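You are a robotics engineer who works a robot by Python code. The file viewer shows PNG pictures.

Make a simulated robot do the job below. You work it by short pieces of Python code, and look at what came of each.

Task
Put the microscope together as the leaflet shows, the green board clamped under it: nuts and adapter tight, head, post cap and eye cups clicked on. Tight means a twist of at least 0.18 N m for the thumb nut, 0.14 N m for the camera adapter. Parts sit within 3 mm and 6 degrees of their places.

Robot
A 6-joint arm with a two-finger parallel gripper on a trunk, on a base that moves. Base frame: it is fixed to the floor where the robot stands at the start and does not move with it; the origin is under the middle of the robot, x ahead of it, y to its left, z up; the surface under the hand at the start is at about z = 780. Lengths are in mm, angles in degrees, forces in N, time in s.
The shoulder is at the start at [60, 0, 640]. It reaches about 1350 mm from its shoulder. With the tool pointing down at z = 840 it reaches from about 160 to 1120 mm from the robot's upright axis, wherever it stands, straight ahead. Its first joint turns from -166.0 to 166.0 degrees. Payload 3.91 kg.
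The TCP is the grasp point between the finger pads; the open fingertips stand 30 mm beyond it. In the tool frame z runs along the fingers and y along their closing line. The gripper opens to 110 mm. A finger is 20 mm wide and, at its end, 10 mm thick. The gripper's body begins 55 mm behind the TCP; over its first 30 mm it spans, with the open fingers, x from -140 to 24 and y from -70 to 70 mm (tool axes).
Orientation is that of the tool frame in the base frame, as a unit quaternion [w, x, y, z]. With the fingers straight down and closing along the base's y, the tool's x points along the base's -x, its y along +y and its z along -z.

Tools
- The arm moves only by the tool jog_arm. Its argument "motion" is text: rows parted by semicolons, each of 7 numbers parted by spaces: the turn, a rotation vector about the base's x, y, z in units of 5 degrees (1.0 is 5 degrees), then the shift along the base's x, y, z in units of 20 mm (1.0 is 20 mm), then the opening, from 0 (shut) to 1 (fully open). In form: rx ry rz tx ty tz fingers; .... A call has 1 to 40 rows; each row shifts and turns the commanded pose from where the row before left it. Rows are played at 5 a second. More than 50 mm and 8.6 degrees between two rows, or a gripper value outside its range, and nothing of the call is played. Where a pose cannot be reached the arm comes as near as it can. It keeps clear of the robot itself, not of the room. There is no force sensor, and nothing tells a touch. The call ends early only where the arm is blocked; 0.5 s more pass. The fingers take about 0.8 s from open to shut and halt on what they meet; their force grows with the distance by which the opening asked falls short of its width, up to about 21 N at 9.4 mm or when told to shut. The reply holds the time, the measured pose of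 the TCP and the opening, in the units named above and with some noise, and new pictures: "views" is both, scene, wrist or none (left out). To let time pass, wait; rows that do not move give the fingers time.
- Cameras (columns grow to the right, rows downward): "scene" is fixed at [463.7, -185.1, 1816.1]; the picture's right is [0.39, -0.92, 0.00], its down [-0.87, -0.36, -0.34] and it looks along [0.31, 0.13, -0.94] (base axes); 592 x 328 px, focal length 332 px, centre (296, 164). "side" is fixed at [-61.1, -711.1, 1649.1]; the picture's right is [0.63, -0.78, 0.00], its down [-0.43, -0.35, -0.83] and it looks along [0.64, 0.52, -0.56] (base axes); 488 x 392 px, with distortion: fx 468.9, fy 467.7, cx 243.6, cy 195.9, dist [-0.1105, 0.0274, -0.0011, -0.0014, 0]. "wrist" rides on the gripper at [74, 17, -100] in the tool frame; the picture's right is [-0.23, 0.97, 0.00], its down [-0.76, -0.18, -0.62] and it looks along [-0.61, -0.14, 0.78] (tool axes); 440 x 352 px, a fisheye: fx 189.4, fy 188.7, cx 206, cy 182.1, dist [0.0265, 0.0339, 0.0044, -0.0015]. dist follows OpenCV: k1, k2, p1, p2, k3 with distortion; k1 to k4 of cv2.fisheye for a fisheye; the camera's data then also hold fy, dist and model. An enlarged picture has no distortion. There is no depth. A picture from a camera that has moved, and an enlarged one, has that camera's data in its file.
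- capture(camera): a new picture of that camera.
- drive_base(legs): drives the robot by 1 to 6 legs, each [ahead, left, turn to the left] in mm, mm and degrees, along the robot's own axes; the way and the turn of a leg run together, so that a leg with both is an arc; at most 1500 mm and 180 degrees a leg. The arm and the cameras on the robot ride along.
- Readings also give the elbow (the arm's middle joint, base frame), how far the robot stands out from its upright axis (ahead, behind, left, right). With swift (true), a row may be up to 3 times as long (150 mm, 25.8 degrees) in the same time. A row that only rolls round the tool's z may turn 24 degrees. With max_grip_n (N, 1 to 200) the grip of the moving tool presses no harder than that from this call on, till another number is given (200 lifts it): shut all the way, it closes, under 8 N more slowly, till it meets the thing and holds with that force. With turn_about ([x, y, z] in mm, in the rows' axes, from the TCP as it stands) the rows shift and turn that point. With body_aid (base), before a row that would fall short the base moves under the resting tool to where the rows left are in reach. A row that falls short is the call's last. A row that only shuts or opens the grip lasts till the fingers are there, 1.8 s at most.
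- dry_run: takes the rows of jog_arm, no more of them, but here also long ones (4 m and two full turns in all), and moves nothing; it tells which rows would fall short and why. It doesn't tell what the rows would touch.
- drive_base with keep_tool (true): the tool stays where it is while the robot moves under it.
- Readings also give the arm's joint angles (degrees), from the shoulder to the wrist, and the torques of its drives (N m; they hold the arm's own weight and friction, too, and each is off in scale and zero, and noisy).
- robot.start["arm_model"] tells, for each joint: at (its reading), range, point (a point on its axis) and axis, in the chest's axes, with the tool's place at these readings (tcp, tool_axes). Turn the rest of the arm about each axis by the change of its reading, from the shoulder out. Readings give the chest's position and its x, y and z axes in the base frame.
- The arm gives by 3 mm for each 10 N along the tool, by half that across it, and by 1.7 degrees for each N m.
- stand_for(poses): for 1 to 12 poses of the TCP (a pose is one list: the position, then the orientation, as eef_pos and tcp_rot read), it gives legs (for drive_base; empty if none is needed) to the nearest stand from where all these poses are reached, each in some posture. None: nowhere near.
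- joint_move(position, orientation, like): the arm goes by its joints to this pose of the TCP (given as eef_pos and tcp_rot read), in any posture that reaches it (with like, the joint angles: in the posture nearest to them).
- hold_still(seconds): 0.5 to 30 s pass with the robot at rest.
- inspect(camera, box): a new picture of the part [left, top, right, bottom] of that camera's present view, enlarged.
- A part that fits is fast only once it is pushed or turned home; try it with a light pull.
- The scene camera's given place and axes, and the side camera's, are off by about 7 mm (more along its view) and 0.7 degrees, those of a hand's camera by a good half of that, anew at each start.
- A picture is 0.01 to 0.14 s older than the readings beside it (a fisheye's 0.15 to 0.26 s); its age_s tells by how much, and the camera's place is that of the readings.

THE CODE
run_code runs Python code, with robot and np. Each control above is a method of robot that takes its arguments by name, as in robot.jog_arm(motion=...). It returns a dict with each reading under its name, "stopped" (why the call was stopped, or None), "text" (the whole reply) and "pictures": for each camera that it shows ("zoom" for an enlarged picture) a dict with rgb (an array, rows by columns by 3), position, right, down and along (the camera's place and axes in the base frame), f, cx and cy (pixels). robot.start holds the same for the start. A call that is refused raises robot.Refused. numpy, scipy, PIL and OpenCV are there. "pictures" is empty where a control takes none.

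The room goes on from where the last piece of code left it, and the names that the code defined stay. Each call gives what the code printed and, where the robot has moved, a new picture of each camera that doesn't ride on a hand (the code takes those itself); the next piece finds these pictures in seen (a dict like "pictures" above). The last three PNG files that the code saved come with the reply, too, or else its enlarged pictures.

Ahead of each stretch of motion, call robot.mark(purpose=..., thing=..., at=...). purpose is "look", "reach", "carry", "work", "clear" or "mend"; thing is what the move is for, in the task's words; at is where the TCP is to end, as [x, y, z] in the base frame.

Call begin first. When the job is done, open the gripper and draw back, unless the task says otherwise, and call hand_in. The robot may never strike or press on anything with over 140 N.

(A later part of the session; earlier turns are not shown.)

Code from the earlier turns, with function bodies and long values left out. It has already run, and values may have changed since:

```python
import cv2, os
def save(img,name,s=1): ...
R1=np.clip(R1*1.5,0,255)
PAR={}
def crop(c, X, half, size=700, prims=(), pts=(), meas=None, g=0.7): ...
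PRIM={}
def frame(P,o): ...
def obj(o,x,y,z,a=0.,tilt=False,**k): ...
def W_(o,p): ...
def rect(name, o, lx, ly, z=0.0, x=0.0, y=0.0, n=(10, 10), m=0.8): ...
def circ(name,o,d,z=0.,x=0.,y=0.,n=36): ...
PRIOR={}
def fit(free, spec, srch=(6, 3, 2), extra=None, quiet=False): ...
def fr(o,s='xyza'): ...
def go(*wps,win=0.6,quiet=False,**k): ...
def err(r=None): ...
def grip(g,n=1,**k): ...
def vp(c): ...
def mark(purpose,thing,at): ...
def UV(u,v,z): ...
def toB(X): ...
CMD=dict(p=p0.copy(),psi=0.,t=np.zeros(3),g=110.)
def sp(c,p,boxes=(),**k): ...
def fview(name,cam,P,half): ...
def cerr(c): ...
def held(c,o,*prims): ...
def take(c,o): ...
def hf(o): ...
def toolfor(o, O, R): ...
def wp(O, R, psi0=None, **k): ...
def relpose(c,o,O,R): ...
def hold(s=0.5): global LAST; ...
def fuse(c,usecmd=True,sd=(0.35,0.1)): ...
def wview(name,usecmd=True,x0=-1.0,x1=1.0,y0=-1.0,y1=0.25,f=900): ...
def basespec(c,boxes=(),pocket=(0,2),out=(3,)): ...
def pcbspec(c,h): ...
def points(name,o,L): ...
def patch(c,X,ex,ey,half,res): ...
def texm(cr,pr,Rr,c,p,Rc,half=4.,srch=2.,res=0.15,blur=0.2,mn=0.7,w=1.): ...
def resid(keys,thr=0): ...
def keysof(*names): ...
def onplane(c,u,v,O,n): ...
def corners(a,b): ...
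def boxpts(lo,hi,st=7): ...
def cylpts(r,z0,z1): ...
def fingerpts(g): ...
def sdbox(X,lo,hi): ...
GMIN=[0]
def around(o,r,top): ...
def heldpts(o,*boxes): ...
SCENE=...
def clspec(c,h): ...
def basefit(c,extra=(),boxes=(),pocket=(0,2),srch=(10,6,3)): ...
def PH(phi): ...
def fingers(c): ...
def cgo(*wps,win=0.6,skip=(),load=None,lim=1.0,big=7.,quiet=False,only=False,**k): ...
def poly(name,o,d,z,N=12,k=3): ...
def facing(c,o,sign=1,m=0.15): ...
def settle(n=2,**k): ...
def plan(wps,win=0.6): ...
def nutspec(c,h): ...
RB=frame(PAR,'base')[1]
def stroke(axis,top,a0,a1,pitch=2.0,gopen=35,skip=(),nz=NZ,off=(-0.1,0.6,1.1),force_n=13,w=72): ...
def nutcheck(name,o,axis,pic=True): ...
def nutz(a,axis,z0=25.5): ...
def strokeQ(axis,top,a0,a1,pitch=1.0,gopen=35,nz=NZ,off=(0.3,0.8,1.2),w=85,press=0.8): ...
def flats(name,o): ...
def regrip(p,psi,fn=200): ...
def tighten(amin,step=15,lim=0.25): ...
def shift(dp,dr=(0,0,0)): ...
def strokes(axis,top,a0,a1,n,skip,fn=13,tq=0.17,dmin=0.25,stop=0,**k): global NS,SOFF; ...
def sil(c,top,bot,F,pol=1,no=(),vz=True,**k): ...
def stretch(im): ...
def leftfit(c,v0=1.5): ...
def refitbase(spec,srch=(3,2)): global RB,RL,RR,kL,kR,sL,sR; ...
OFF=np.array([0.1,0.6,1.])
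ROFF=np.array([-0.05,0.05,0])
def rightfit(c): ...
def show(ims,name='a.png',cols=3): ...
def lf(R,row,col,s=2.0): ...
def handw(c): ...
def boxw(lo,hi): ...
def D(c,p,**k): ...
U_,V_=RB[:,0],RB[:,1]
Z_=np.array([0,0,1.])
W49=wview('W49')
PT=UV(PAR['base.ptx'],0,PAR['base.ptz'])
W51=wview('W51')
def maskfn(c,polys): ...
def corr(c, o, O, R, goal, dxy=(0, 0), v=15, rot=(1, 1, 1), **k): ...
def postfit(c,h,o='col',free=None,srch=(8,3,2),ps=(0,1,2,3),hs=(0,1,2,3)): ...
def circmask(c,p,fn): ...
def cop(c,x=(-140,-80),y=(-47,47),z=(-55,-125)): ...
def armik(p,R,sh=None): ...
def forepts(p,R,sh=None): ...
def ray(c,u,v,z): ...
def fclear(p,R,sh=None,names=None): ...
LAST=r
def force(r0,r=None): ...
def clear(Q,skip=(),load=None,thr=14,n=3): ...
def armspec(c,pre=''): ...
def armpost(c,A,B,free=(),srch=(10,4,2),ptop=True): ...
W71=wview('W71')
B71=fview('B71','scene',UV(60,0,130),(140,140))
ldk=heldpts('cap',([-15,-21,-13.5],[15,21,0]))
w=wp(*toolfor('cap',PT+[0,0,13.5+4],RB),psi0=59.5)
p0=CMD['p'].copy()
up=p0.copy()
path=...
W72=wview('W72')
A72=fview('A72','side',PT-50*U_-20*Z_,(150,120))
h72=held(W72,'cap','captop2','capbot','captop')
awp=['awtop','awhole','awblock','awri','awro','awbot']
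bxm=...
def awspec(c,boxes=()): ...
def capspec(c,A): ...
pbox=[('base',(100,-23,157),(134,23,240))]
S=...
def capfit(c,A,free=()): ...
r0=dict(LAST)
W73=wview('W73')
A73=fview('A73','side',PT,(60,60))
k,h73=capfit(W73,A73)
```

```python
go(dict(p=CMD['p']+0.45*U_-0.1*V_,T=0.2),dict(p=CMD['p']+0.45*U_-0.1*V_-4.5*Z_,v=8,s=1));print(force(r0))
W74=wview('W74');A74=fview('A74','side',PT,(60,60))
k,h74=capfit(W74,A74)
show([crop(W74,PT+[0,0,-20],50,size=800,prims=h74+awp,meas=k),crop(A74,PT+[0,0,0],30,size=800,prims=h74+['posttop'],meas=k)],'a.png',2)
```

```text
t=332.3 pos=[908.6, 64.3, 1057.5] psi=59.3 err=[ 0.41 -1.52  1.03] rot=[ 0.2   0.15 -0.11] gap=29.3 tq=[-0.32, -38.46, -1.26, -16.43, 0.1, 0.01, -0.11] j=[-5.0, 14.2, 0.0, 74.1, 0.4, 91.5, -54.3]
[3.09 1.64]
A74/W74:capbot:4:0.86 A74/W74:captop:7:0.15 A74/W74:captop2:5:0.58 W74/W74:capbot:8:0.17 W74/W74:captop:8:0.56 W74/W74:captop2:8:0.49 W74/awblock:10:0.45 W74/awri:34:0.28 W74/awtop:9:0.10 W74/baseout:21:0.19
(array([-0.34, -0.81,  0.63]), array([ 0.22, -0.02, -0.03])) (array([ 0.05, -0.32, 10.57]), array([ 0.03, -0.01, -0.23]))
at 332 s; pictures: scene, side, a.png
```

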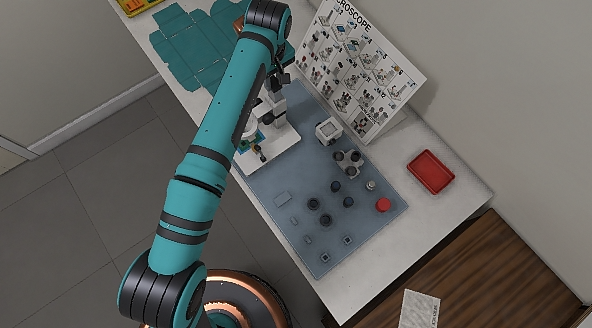

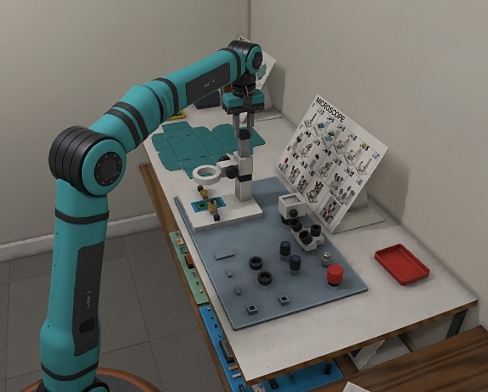

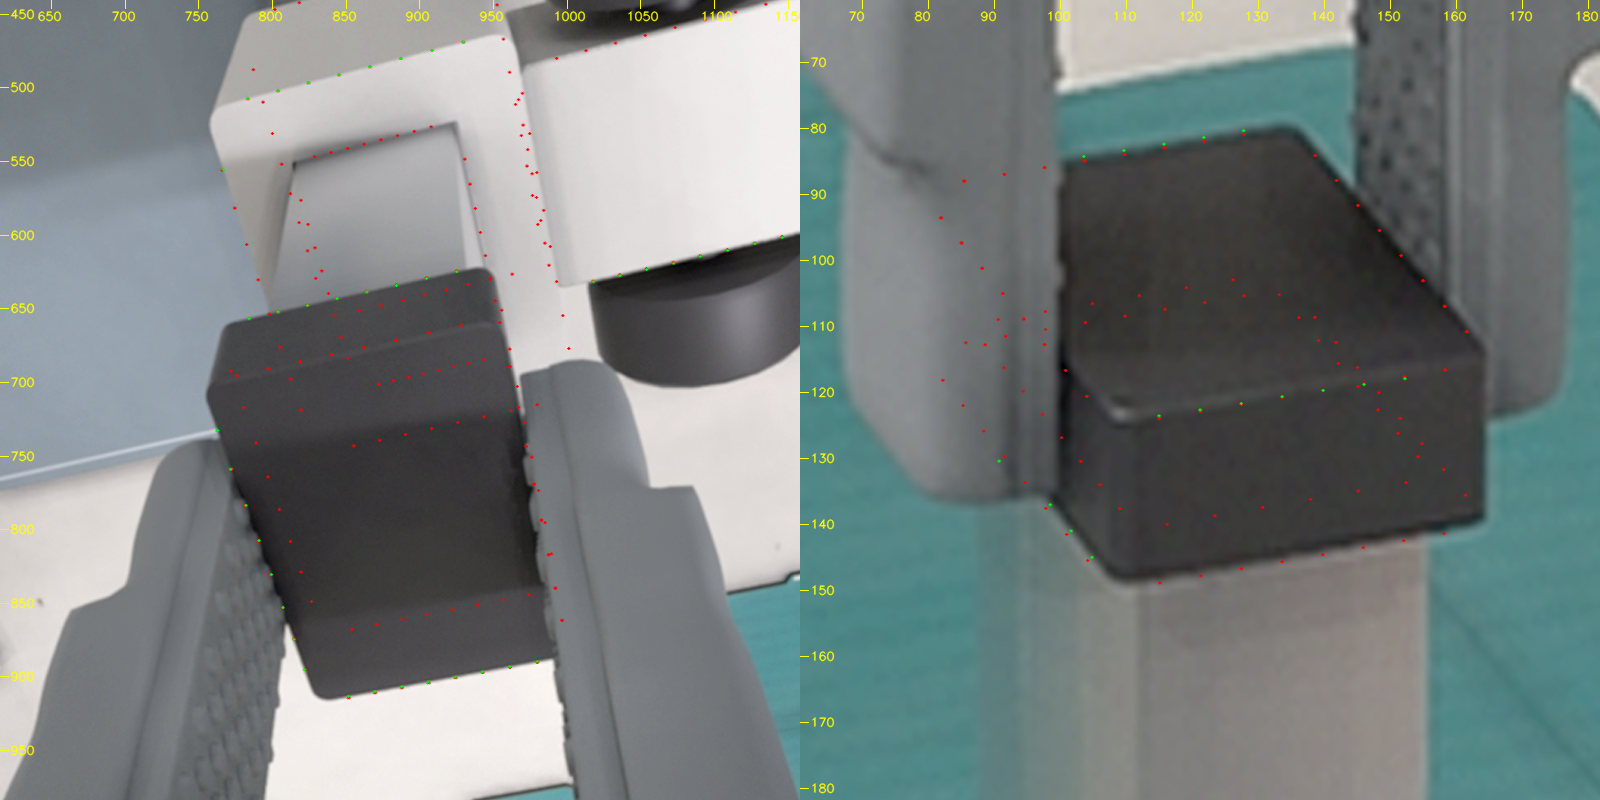

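```python
mark('work','post cap',CMD['p']-8*Z_)
obj('kw',*(PT+[0,0,10.5]),a=PAR['base.a']);rect('kwt','kw',30,42.3,n=(8,8),m=0.6);rect('kwb','kw',30,42.3,z=-13.5,n=(8,8),m=0.6)
def capz():
    A=fview('Ak','side',PT,(40,40))
    fit(['kw.z'],[D(A,'kwt',sides=[1],pol=1,thr=8),D(A,'kwb',sides=[3],pol=1,thr=8)],srch=(7,2),quiet=True);return PAR['kw.z']-PT[2],A
print(capz()[0])
for i in range(5):
    go(dict(p=CMD['p']-2.2*Z_,v=11,s=1),quiet=True);F=force(r0);z,A=capz();print(i,F,round(z,2),err(),LAST['finger_gap'])
    if F.mean()>15: break
show([crop(A,PT,30,size=700,prims=['kwt','kwb','posttop'])],'a.png',2)
```

```text
10.634916987273073
0 [0.07 0.78] 8.26 (array([ 0.71, -0.42,  0.83]), array([ 0.32, -0.05, -0.11])) 29.3
1 [0.07 0.14] 5.61 (array([ 0.61, -1.92, -0.17]), array([ 0.1 ,  0.09, -0.11])) 29.3
2 [3.03 1.26] 4.77 (array([ 0.71, -2.12,  1.53]), array([ 0.26,  0.05, -0.11])) 29.3
3 [8.39 4.93] 4.66 (array([-0.19, -0.02,  4.03]), array([ 0.26,  0.05, -0.11])) 29.3
4 [8.98 9.72] 3.85 (array([-0.39, -1.12,  4.83]), array([ 0.32, -0.05, -0.11])) 29.3
at 337 s; pictures: scene, side, a.png
```

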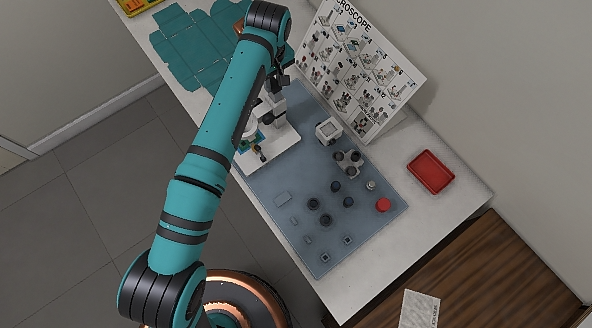

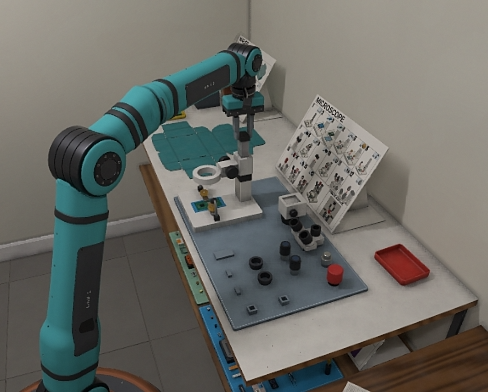

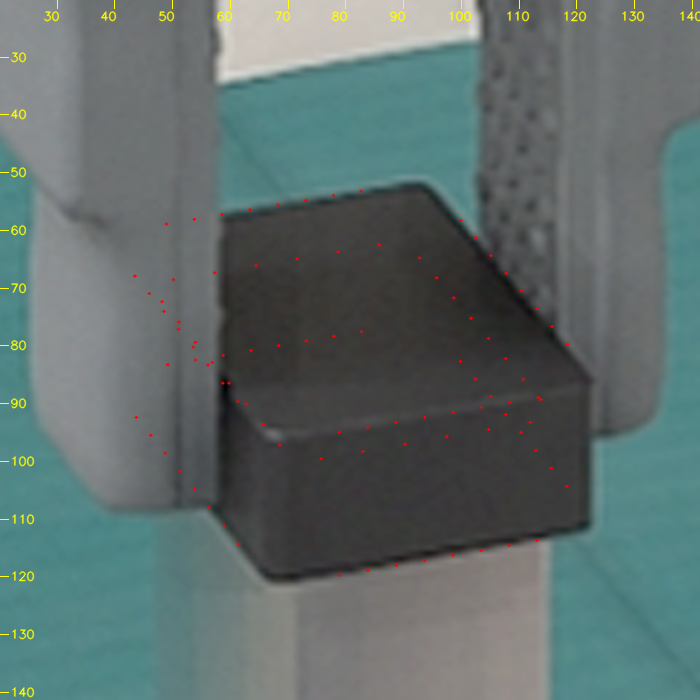

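```python
for i in range(2):
    go(dict(p=CMD['p']-2.0*Z_,v=10,s=1),quiet=True);F=force(r0);z,A=capz();print(i,F,round(z,2),err(),LAST['finger_gap'])
    if F.mean()>17: break
W75=wview('W75');k,h75=capfit(W75,A,free=['capH.z','capH.x']);print(PAR['capH.z'])
```

```text
0 [15.21 11.71] 3.85 (array([-0.39, -1.12,  6.83]), array([ 0.32, -0.05, -0.11])) 29.3
1 [18.41 17.08] 3.83 (array([-0.49, -1.12,  8.83]), array([ 0.22, -0.11, -0.21])) 29.4
Ak/W75:capbot:4:0.95 Ak/W75:captop:7:0.14 Ak/W75:captop2:5:0.51 W75/W75:capbot:8:0.17 W75/W75:captop:8:0.50 W75/W75:captop2:8:0.42 W75/awblock:10:0.42 W75/awri:34:0.24 W75/awtop:9:0.10 W75/baseout:20:0.18
(array([-0.34,  0.03,  8.45]), array([ 0.22, -0.12, -0.05])) (array([-0.35,  0.44,  3.38]), array([ 0.08, -0.09, -0.25]))
-19.863780062315527
at 339 s; pictures: scene, side, 1816_zoom.png, 1817_zoom.png, 1818_zoom.png
```

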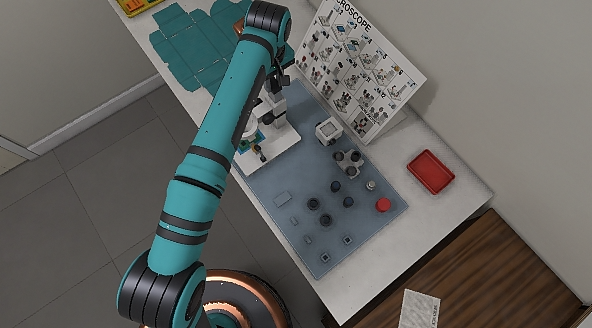

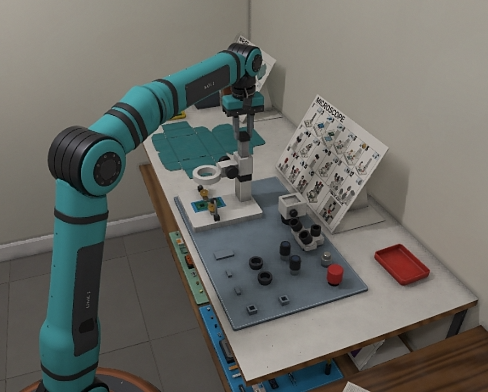

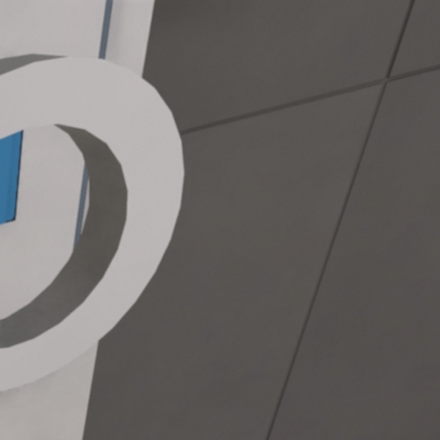

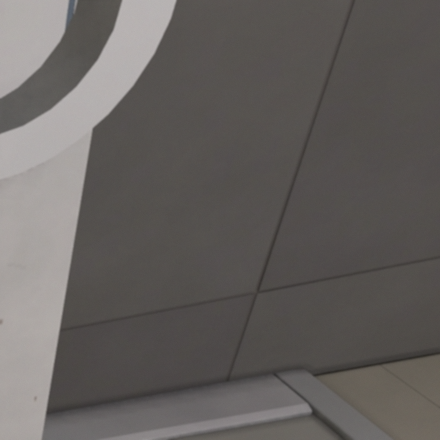

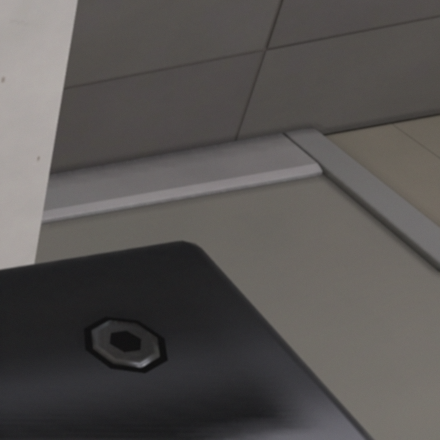

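```python
go(dict(p=CMD['p']+10.4*Z_,v=15,s=1));hold(0.5);F=force(r0);z,A=capz();print(F,round(z,2),err())
# meanwhile: look at the zoom body and the head
A76=fview('A76','side',UV(215,-200,20),(140,110));B76=fview('B76','scene',UV(215,-200,20),(140,140))
bp=['bodyhole','bodytop']
show([crop(A76,UV(215,-144,20),70,size=900,prims=bp),crop(B76,UV(215,-144,30),70,size=900,prims=bp)],'a.png',2)
save(cv2.resize(np.hstack([R1[515:890,905:1480],R1[895:1275,1000:1300][:375]]),None,fx=2,fy=2,interpolation=cv2.INTER_CUBIC),'b.png')
```

```text
t=340.7 pos=[907.8, 64.7, 1050.3] psi=59.3 err=[-0.39 -1.12 -1.57] rot=[ 0.32 -0.05 -0.05] gap=29.3 tq=[1.91, -43.62, -1.07, -19.19, -0.56, 0.37, -0.01] j=[-5.0, 14.1, 0.0, 75.0, 0.5, 90.7, -54.3]
[-4.62 -3.28] 3.85 (array([-0.39, -1.22, -1.57]), array([ 0.32, -0.05, -0.05]))
at 341 s; pictures: scene, side, a.png, b.png
```

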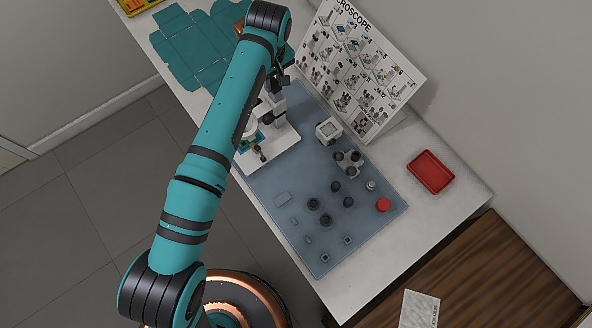

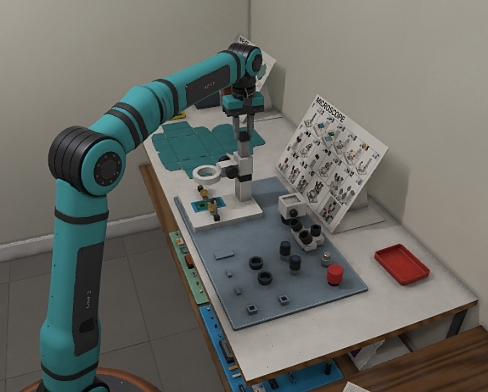

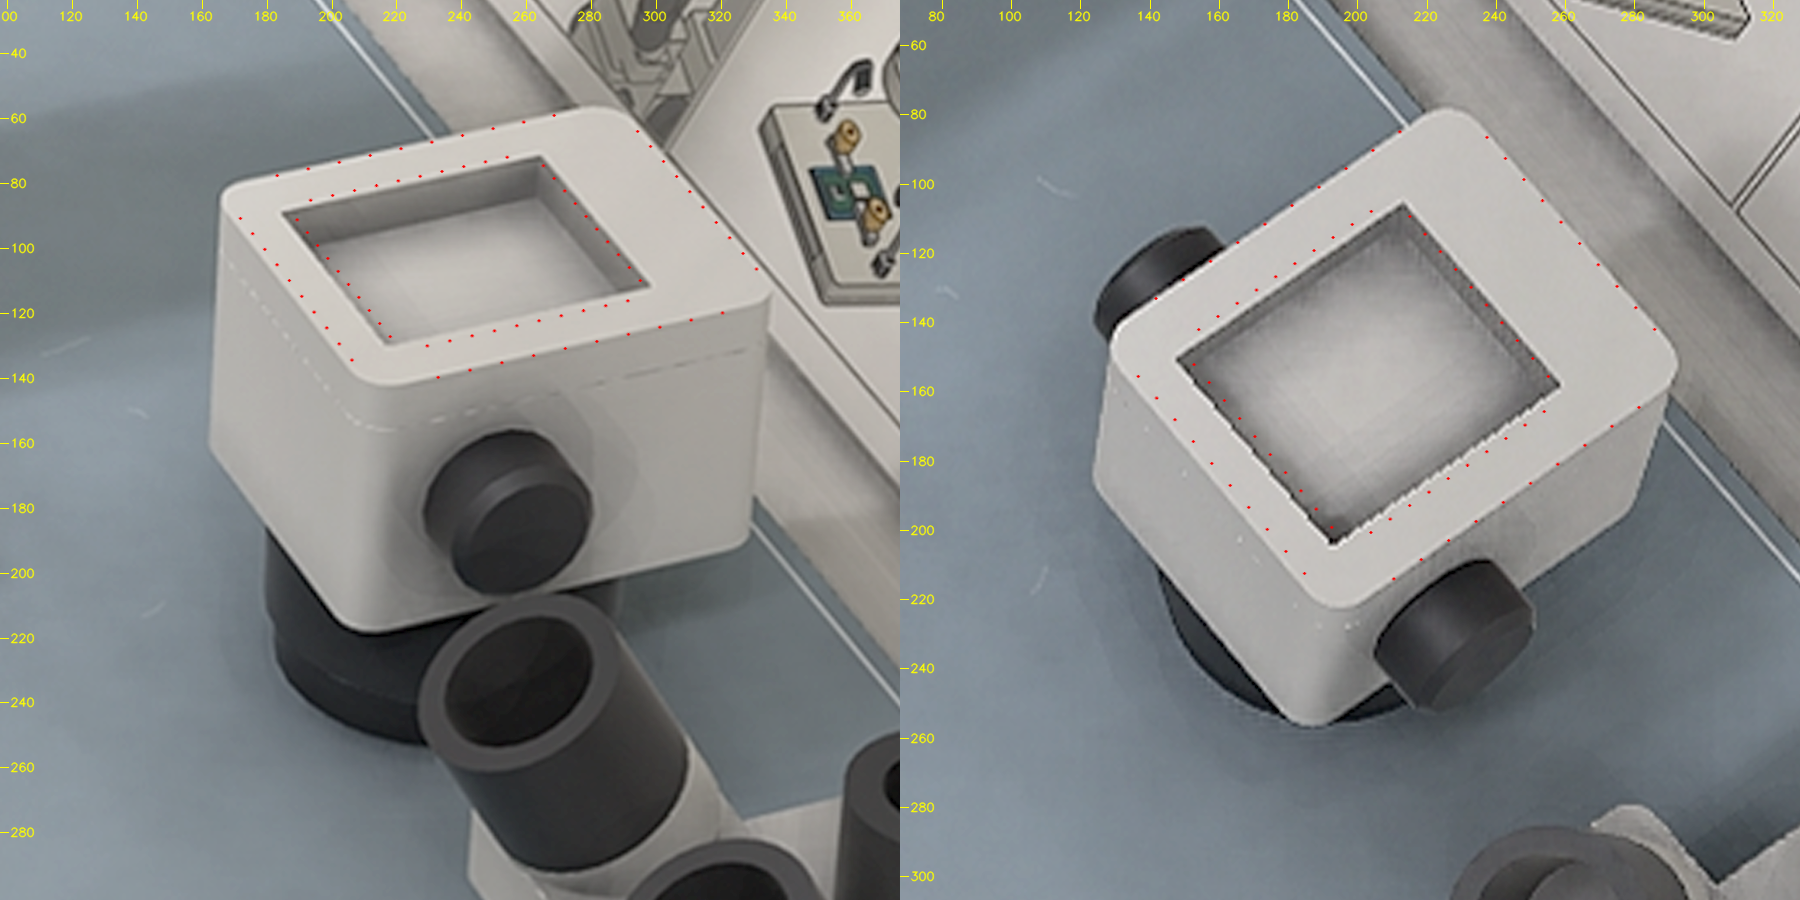

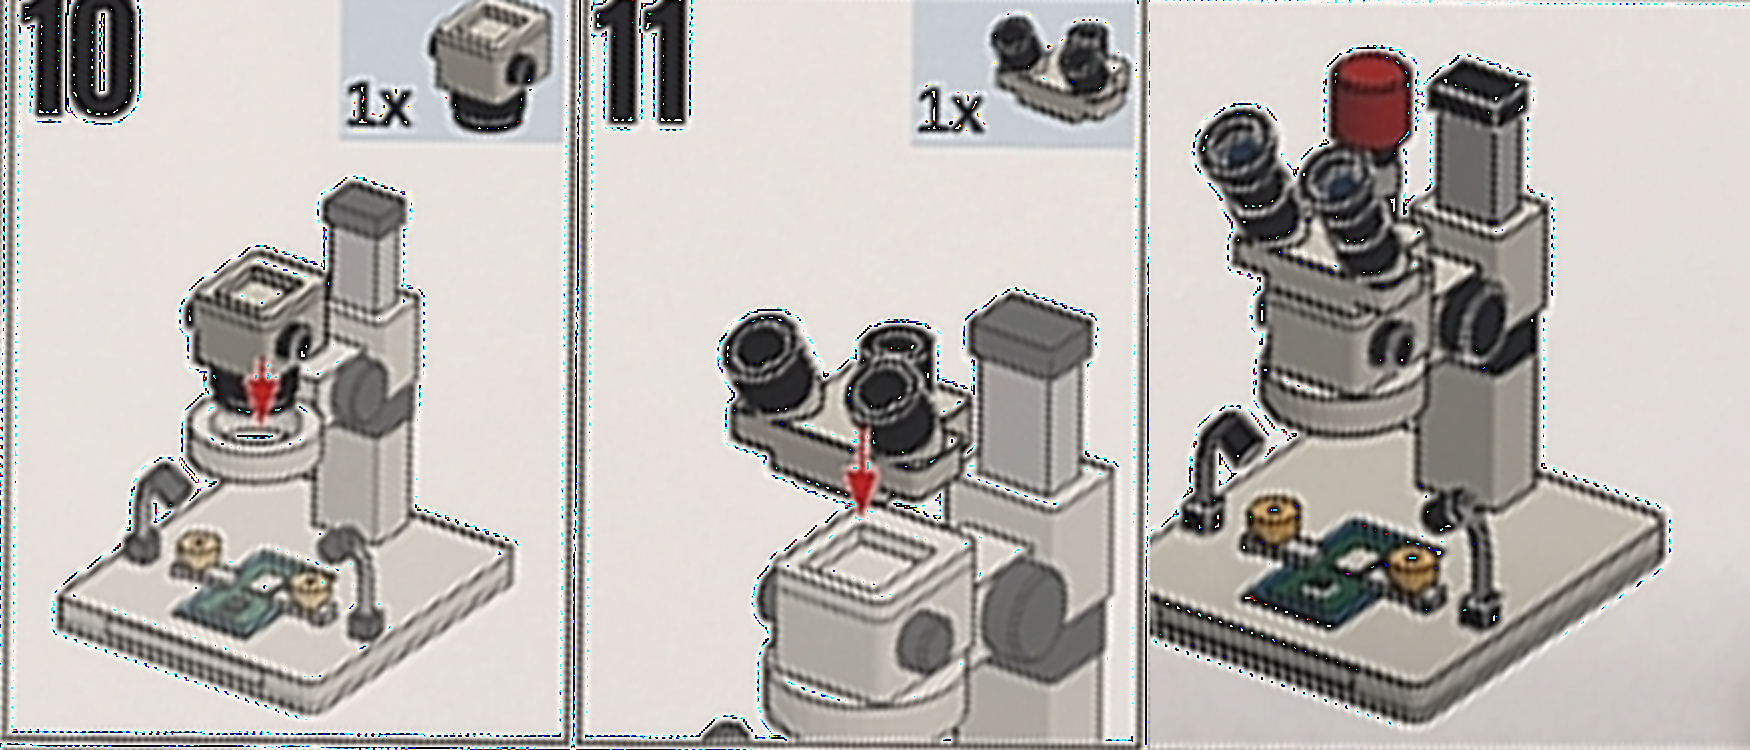

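```python
PAR.update({'body.hl':44.,'body.hw':38.5,'body.l':70.,'body.w':58.,'body.ox':5.,'body.bz':-48.,'body.d1':55.5,'body.d2':52.,'body.z2':-77.5,'body.z1':-68.,'body.hd':-8.})
rect('bodybot','body','body.l','body.w',z='body.bz',x='body.ox',n=(10,10),m=0.7)
rect('bodytop','body','body.l','body.w',x='body.ox',n=(10,10),m=0.7)
rect('bodytop2','body','body.l','body.w',x='body.ox',n=(10,10),m=0.7)
rect('bodyfloor','body','body.hl','body.hw',z='body.hd',n=(8,8),m=0.7)
circ('barrel2','body','body.d2',z='body.z2',n=48);circ('barrel1','body','body.d1',z='body.z1',n=48)
bp=['bodyhole','bodytop','bodybot','barrel1','barrel2','bodyfloor']
S=[D(A76,'bodyhole',pol=1,thr=2,sides=[0,1]),D(B76,'bodyhole',pol=1,thr=3),D(A76,'bodytop',sides=[1],pol=-1,thr=5),D(A76,'bodytop2',sides=[3],pol=-1,thr=1.5),D(B76,'bodytop',sides=[0,1],pol=-1,thr=3),
   D(A76,'bodybot',sides=[2,3],pol=-1,thr=5),D(B76,'bodybot',sides=[2],pol=-1,thr=5),D(A76,'bodyfloor',sides=[0,1],pol=-1,thr=2),D(W51,'bodyhole',pol=1,thr=3)]
k=fit(fr('body')+['body.hl','body.hw','body.l','body.w','body.ox','body.bz','body.hd'],S,srch=(4,2,2));print(toB(W_('body',(0,0,0))))
show([crop(A76,UV(215,-144,20),70,size=900,prims=bp,meas=k),crop(B76,UV(215,-144,30),70,size=900,prims=bp,meas=k)],'a.png',2)
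show([crop(c,UV(215,-144,10),70,size=630,prims=bp) for c in (W51,W49,W71)],'b.png',3)
```

```text
body.x=919.35(0.05)  body.y=-107.84(0.04)  body.z=864.95(0.06)  body.a=-30.63(0.13)  body.hl=44.57(0.09)  body.hw=38.44(0.08)  body.l=70.03(0.18)  body.w=58.25(0.18)  body.ox=5.22(0.10)  body.bz=-46.08(0.19)  body.hd=-7.93(0.16)
   res A76/bodyhole:20:0.21 B76/bodyhole:40:0.21 A76/bodytop:10:0.08 A76/bodytop2:10:0.03 B76/bodytop:20:0.05 A76/bodybot:19:0.06 B76/bodybot:10:0.08 A76/bodyfloor:15:0.32 W51/bodyhole:40:0.11
[ 214.83 -144.04   57.96]
at 341 s; pictures: a.png, b.png
```

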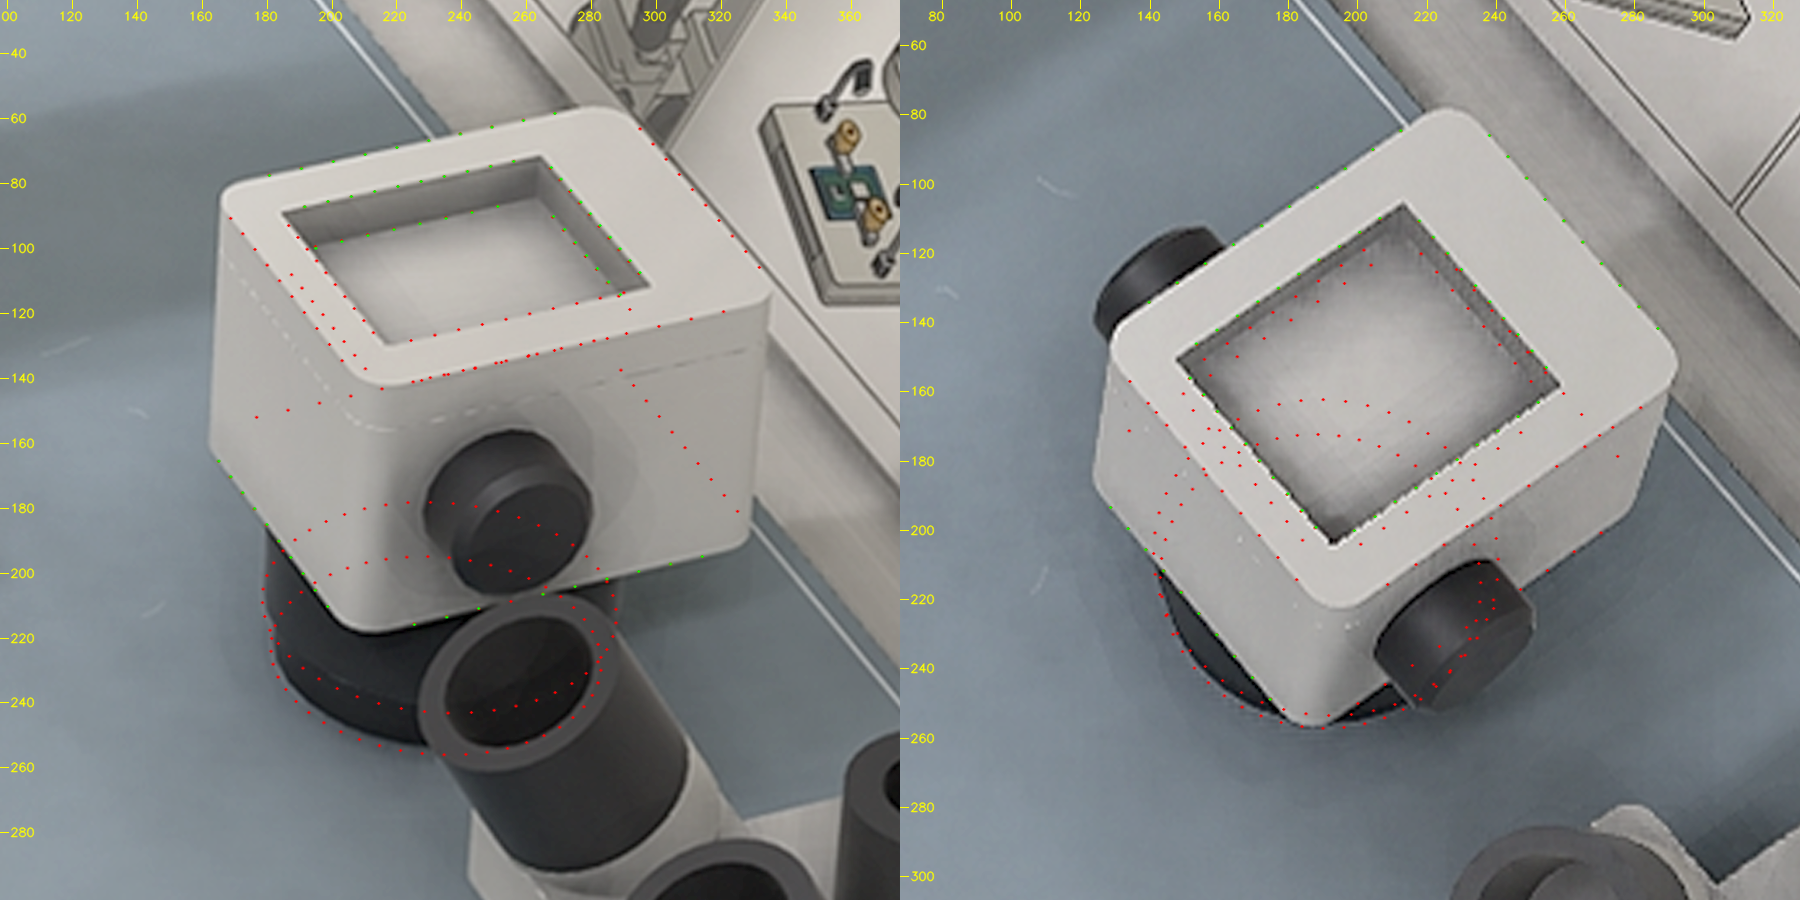

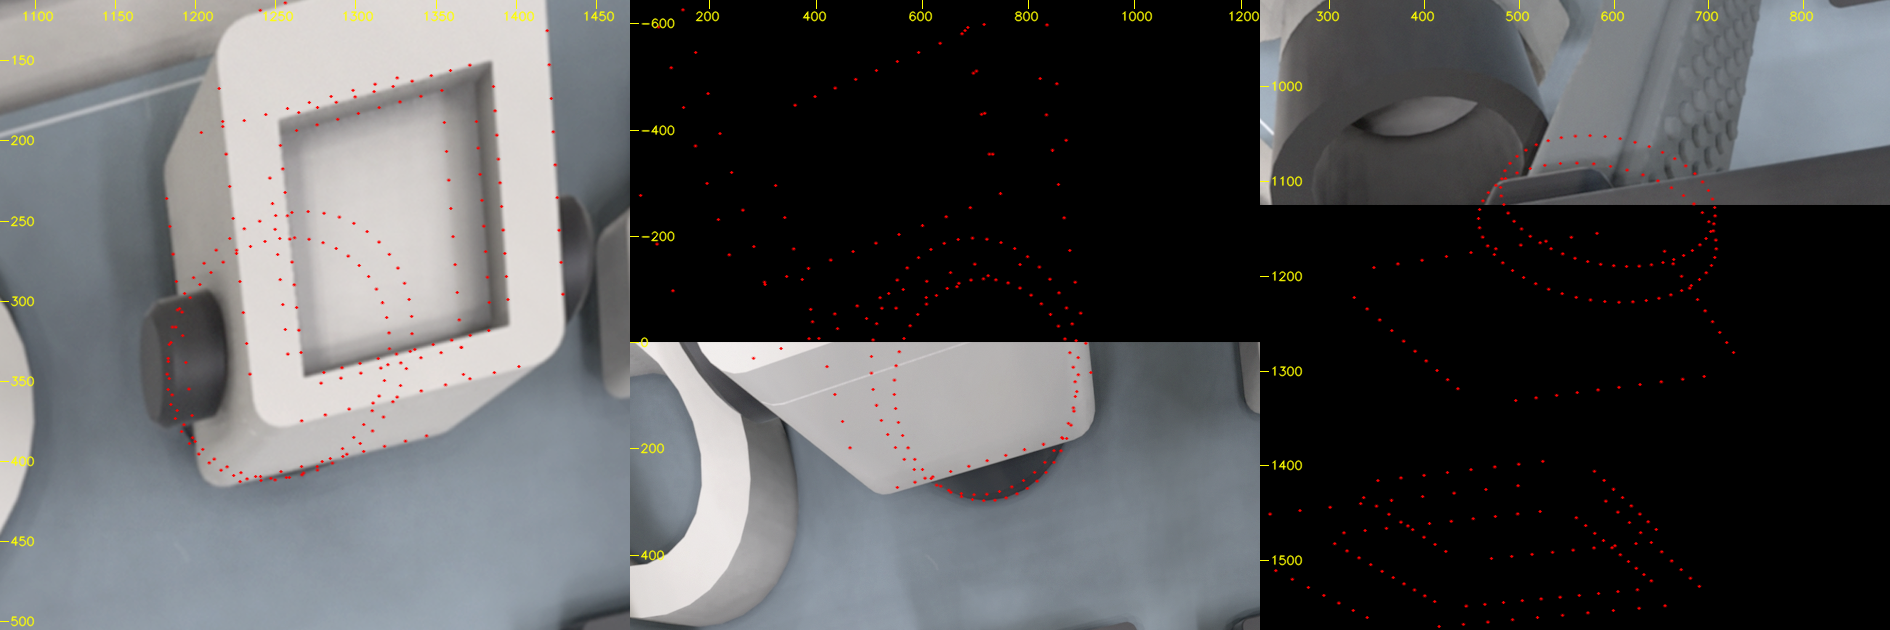

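```python
bb=[('body',(-31,-30,-47),(41,30,0)),('base',(165,-250,0),(215,-205,52))]
PAR['body.z2']=-78.2;PAR['body.d2']=50.
k=fit(['body.d2'],[sp(A76,'barrel2',bb+[('body',(-20,-20,-77),(20,20,0))],pol=1,thr=4)],srch=(3,2))
def silline(name,o,c,dkey,z0,z1,sgn):
    O,R=frame(PAR,o);d=R.T@(O-np.array(c['position']));a=np.arctan2(d[1],d[0])+sgn*np.pi/2
    def f(P):
        O,R=frame(P,o);r=P[dkey]/2 if isinstance(dkey,str) else dkey/2
        X=np.array([[r*np.cos(a),r*np.sin(a),z] for z in np.linspace(z0,z1,7)]);return O+X@R.T,np.tile(R[:,2],(7,1))
    f.side=np.zeros(7,int);PRIM[name]=f
silline('b1L','body',A76,'body.d1',-64,-56,1);silline('b1R','body',A76,'body.d1',-64,-56,-1)
k2=fit(['body.d1'],[D(A76,'b1L',thr=4),D(A76,'b1R',thr=4)],srch=(3,2))
PAR['body.z1']=-66.
show([crop(A76,UV(215,-144,-5),40,size=900,prims=['barrel1','barrel2','b1L','b1R'],meas=k+k2,g=0.45)],'a.png',2)
```

```text
body.d2=49.12(0.44)
   res A76/barrel2:7:0.96
body.d1=54.84(0.25)
   res A76/b1L:7:0.09 A76/b1R:3:0.27
at 341 s; pictures: a.png
```

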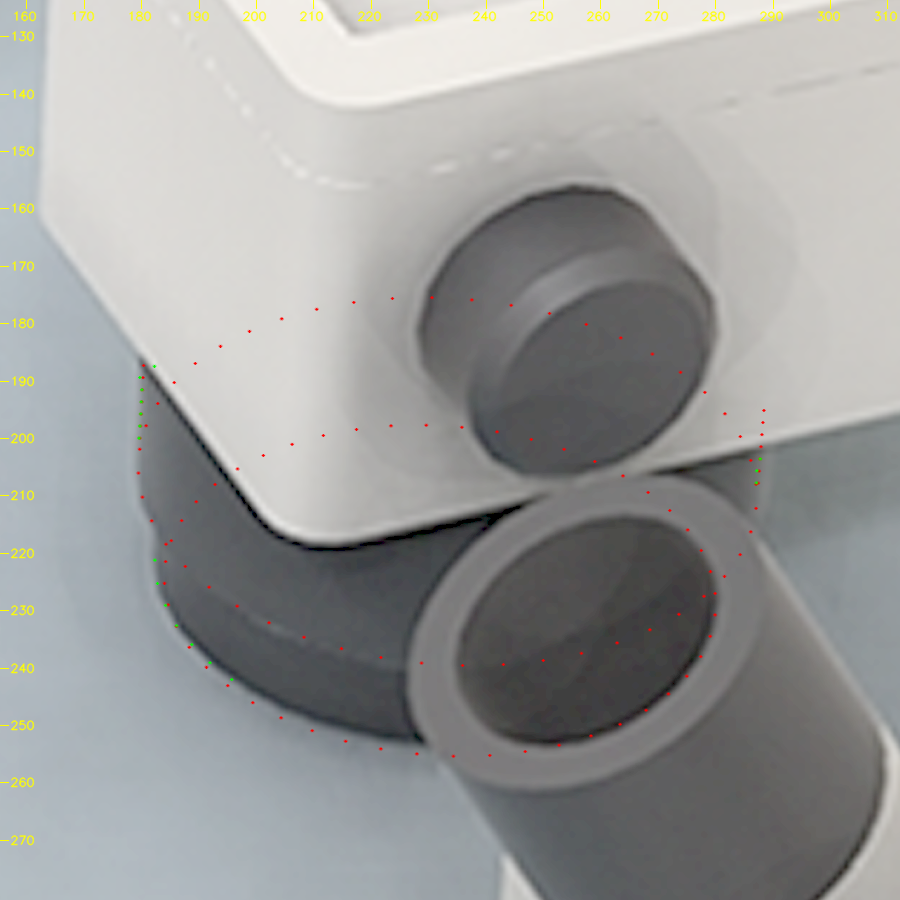

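```python
PAR.update({'body.d1':55.,'body.d2':51.,'body.z2':-76.5})
SCENE['cap']=([102,-21.2,210],[132.2,21.2,223.6]);GMIN[0]=0
SCENE['body']=([184.9,-173.2,-20],[255.1,-114.9,58]);SCENE['bodyK']=([203,-186,24],[227,-102,48])
Ob=W_('body',(0,0,0));Gb=W_('body',(5.2,0,30.9-18));p0=CMD['p'].copy()
OFF[:]=[0.2,-2.0,0.4]
pa=[dict(g=48,T=0.4),dict(p=p0+[0,0,26],v=100)]
pb=[dict(p=p0+[0,0,20]-70*V_+40*U_,g=86,v=170),dict(p=Gb+[0,0,75]-OFF,psi=PAR['body.a']+90,t=-ROFF,v=170),dict(p=Gb-OFF,v=65,s=1)]
mark('clear','post cap',pa[-1]['p']);go(*pa)
mark('reach','zoom body',Gb);cgo(*pb,big=6,lim=4)
hold(0.5);W77=wview('W77')
fuse(W77,usecmd=False,sd=(1.,0.12))
k=fit(vp(W77),[D(W77,'bodyhole',sides=[0,1,3],pol=1,thr=3),sp(W77,'bodytop',sides=[1],pol=-1,thr=4),sp(W77,'bodybot',sides=[3],pol=-1,thr=4)],srch=(10,4,2),quiet=True);resid(k);print(cerr(W77))
take(W77,'body');print({k_:round(v,2) for k_,v in PAR.items() if k_.startswith('bodyH.')})
show([crop(W77,Ob,65,size=900,prims=bp,meas=k)],'a.png',2)
```

```text
t=343.1 pos=[907.3, 63.8, 1077.7] psi=59.3 err=[-0.89 -2.02 -0.17] rot=[ 0.2   0.15 -0.21] gap=47.0 tq=[-1.53, -40.42, -1.39, -17.88, 0.43, 0.13, -0.08] j=[-4.9, 14.4, 0.0, 71.7, 0.5, 93.7, -54.2]
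clearance (16 rows): fingers-body 6.7@15.0
forearm (102.9, 'cap')
t=347.3 pos=[923.3, -112.5, 876.7] psi=59.4 err=[-0.33 -4.01 -0.75] rot=[ 0.46  0.01 -0.09] gap=85.5 tq=[-0.94, -42.52, -1.6, -18.28, 0.27, 0.18, -0.06] j=[8.3, 17.1, 0.0, 89.0, 0.1, 73.7, -67.6]
W77/bodybot:5:0.08 W77/bodyhole:30:0.13 W77/bodytop:10:0.11
(array([-0.4 , -2.09, -0.69]), array([ 0.33,  0.09, -0.09]))
{'bodyH.x': 0.36, 'bodyH.y': 4.7, 'bodyH.z': -11.83, 'bodyH.a': -89.86, 'bodyH.p': np.float64(-0.15), 'bodyH.r': np.float64(-0.07)}
at 348 s; pictures: scene, side, a.png
```

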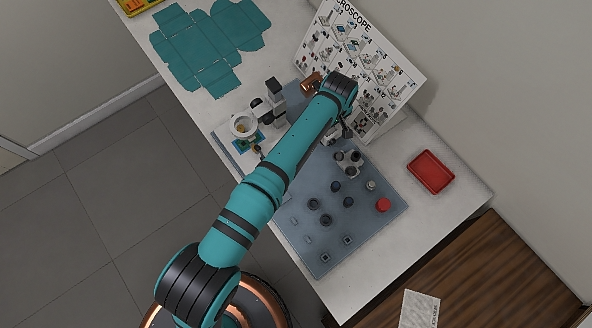

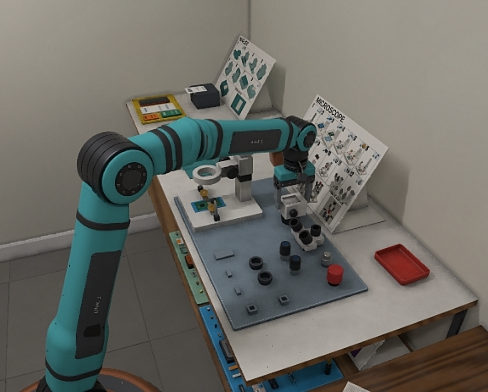

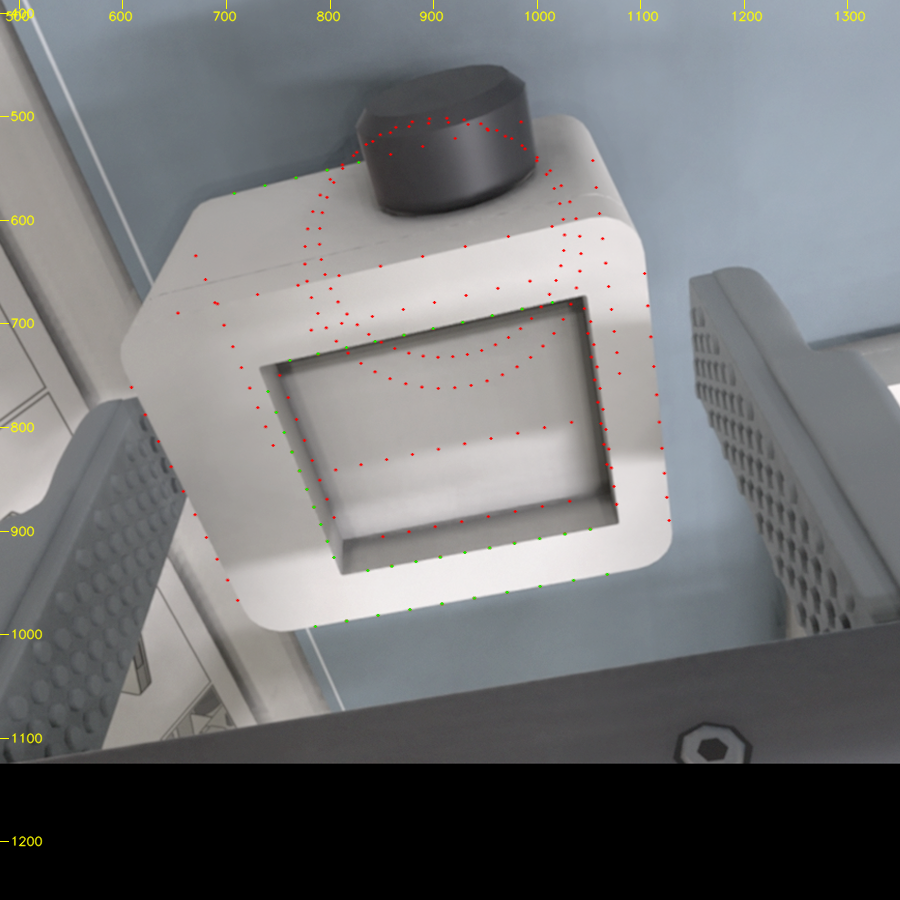

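```python
grip(0,2);GMIN[0]=70;PAR['bodyH.y']=5.2;PAR['bodyH.a']=-90.
RG=W_('aw',(-117,0,-35.14));RRg=frame(PAR,'aw')[1]
OFF[:]=[0.0,-0.8,-0.4]
ldb=heldpts('body',([-30,-29,-46],[40,29,0]),([-12,-42,-34],[12,42,-10]),([-25,-25,-77],[25,25,-46]))
w=wp(*toolfor('body',RG+RRg[:,2]*69.5,RRg),psi0=59.5);print(w,toB(w['p']))
p0=CMD['p'].copy();zc=w['p'][2]+22
SCENE.pop('body');SCENE.pop('bodyK')
def atz(p,z): p=np.array(p,float);p[2]=z;return p
path=[dict(p=p0+[0,0,55],v=120),dict(p=atz(UV(120,-125,0),zc),v=170),dict(p=atz(UV(12,-85,0),zc+4),v=170),dict(w,p=atz(w['p'],zc),v=120),dict(w,p=w['p']+[0,0,13],v=45)]
mark('carry','zoom body',w['p']-[0,0,23])
Q=cgo(*path,dict(w,v=25,s=1),load=ldb,only=True)
Q=cgo(*path,dict(T=0.2),load=ldb,only=True)
```

```text
t=348.5 pos=[923.4, -112.5, 876.6] psi=59.4 err=[-0.23 -4.01 -0.85] rot=[ 0.46  0.01 -0.09] gap=69.9 tq=[-1.16, -42.53, -1.21, -16.91, 0.3, 0.65, -0.03] j=[8.3, 17.1, 0.0, 89.0, 0.1, 73.7, -67.6]
{'p': array([ 810.97,  123.21, 1007.67]), 'psi': np.float64(59.5972461964476), 't': array([-0.17, -0.36,  0.  ])} [  4.13  -0.02 200.69]
clearance (20 rows): load-armR -7.1@20.0, copper-cap 1.9@5.7, load-mat 4.4@0.3, load-armK 4.5@20.0, load-armK2 4.6@20.0, copper-post 4.9@5.3, load-armB 8.8@20.0
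forearm (103.9, 'cap')
clearance (19 rows): copper-cap -1.4@5.7, copper-post 2.0@5.7, load-mat 4.3@0.3, load-armR 5.9@18.0, load-armK 8.8@12.3, load-armB 12.7@13.7
forearm (103.9, 'cap')
at 349 s; pictures: scene, side
```

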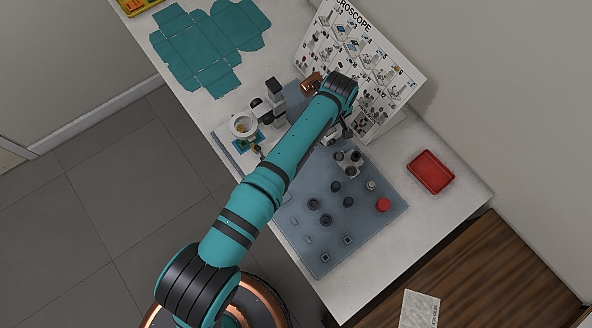

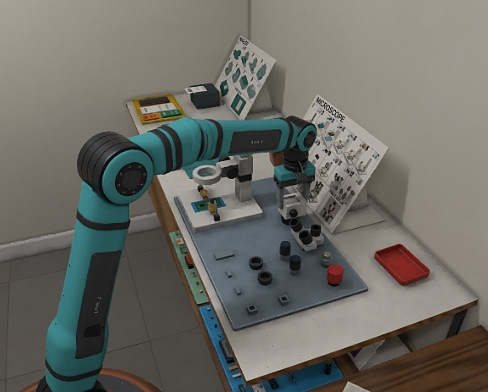

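```python
path=[dict(p=p0+[0,0,112],v=140),dict(p=atz(UV(120,-130,0),zc+4),v=170),dict(p=atz(UV(10,-85,0),zc+4),v=170),dict(w,p=atz(w['p'],zc),v=120),dict(w,p=w['p']+[0,0,13],v=45)]
Q=cgo(*path,dict(T=0.2),load=ldb,only=True)
cgo(*path,dict(w,v=22,s=1),load=ldb,skip=['armR'],big=10,lim=3)
hold(0.7);r0=dict(LAST)
W78=wview('W78');A78=fview('A78','side',RG+30*U_+30*Z_,(130,110));B78=fview('B78','scene',RG+30*U_,(130,130))
h78=held(W78,'body',*bp,'bodytop2')
show([crop(W78,RG+30*Z_+20*U_,100,size=950,prims=h78[:3]+awp+['baseout']),crop(A78,RG+30*Z_+10*U_,70,size=950,prims=h78[:5]+awp)],'a.png',2)
```

```text
clearance (20 rows): load-mat 4.5@0.3, load-armR 5.9@19.0, load-armK 10.4@13.3, load-armB 13.7@14.7
forearm (104.0, 'cap')
clearance (22 rows): load-mat 4.5@0.3, load-armK 4.5@22.0, load-armK2 4.6@22.0, load-armB 8.8@22.0
forearm (104.0, 'cap')
t=353.5 pos=[812.1, 121.9, 1008.1] psi=59.6 err=[ 1.13 -1.31  0.43] rot=[-0.02 -0.01  0.15] gap=69.9 tq=[0.17, -34.73, -1.38, -21.3, 0.3, -0.03, -0.13] j=[-11.0, 4.9, 0.0, 91.1, -0.2, 83.5, -48.7]
at 354 s; pictures: scene, side, a.png
```

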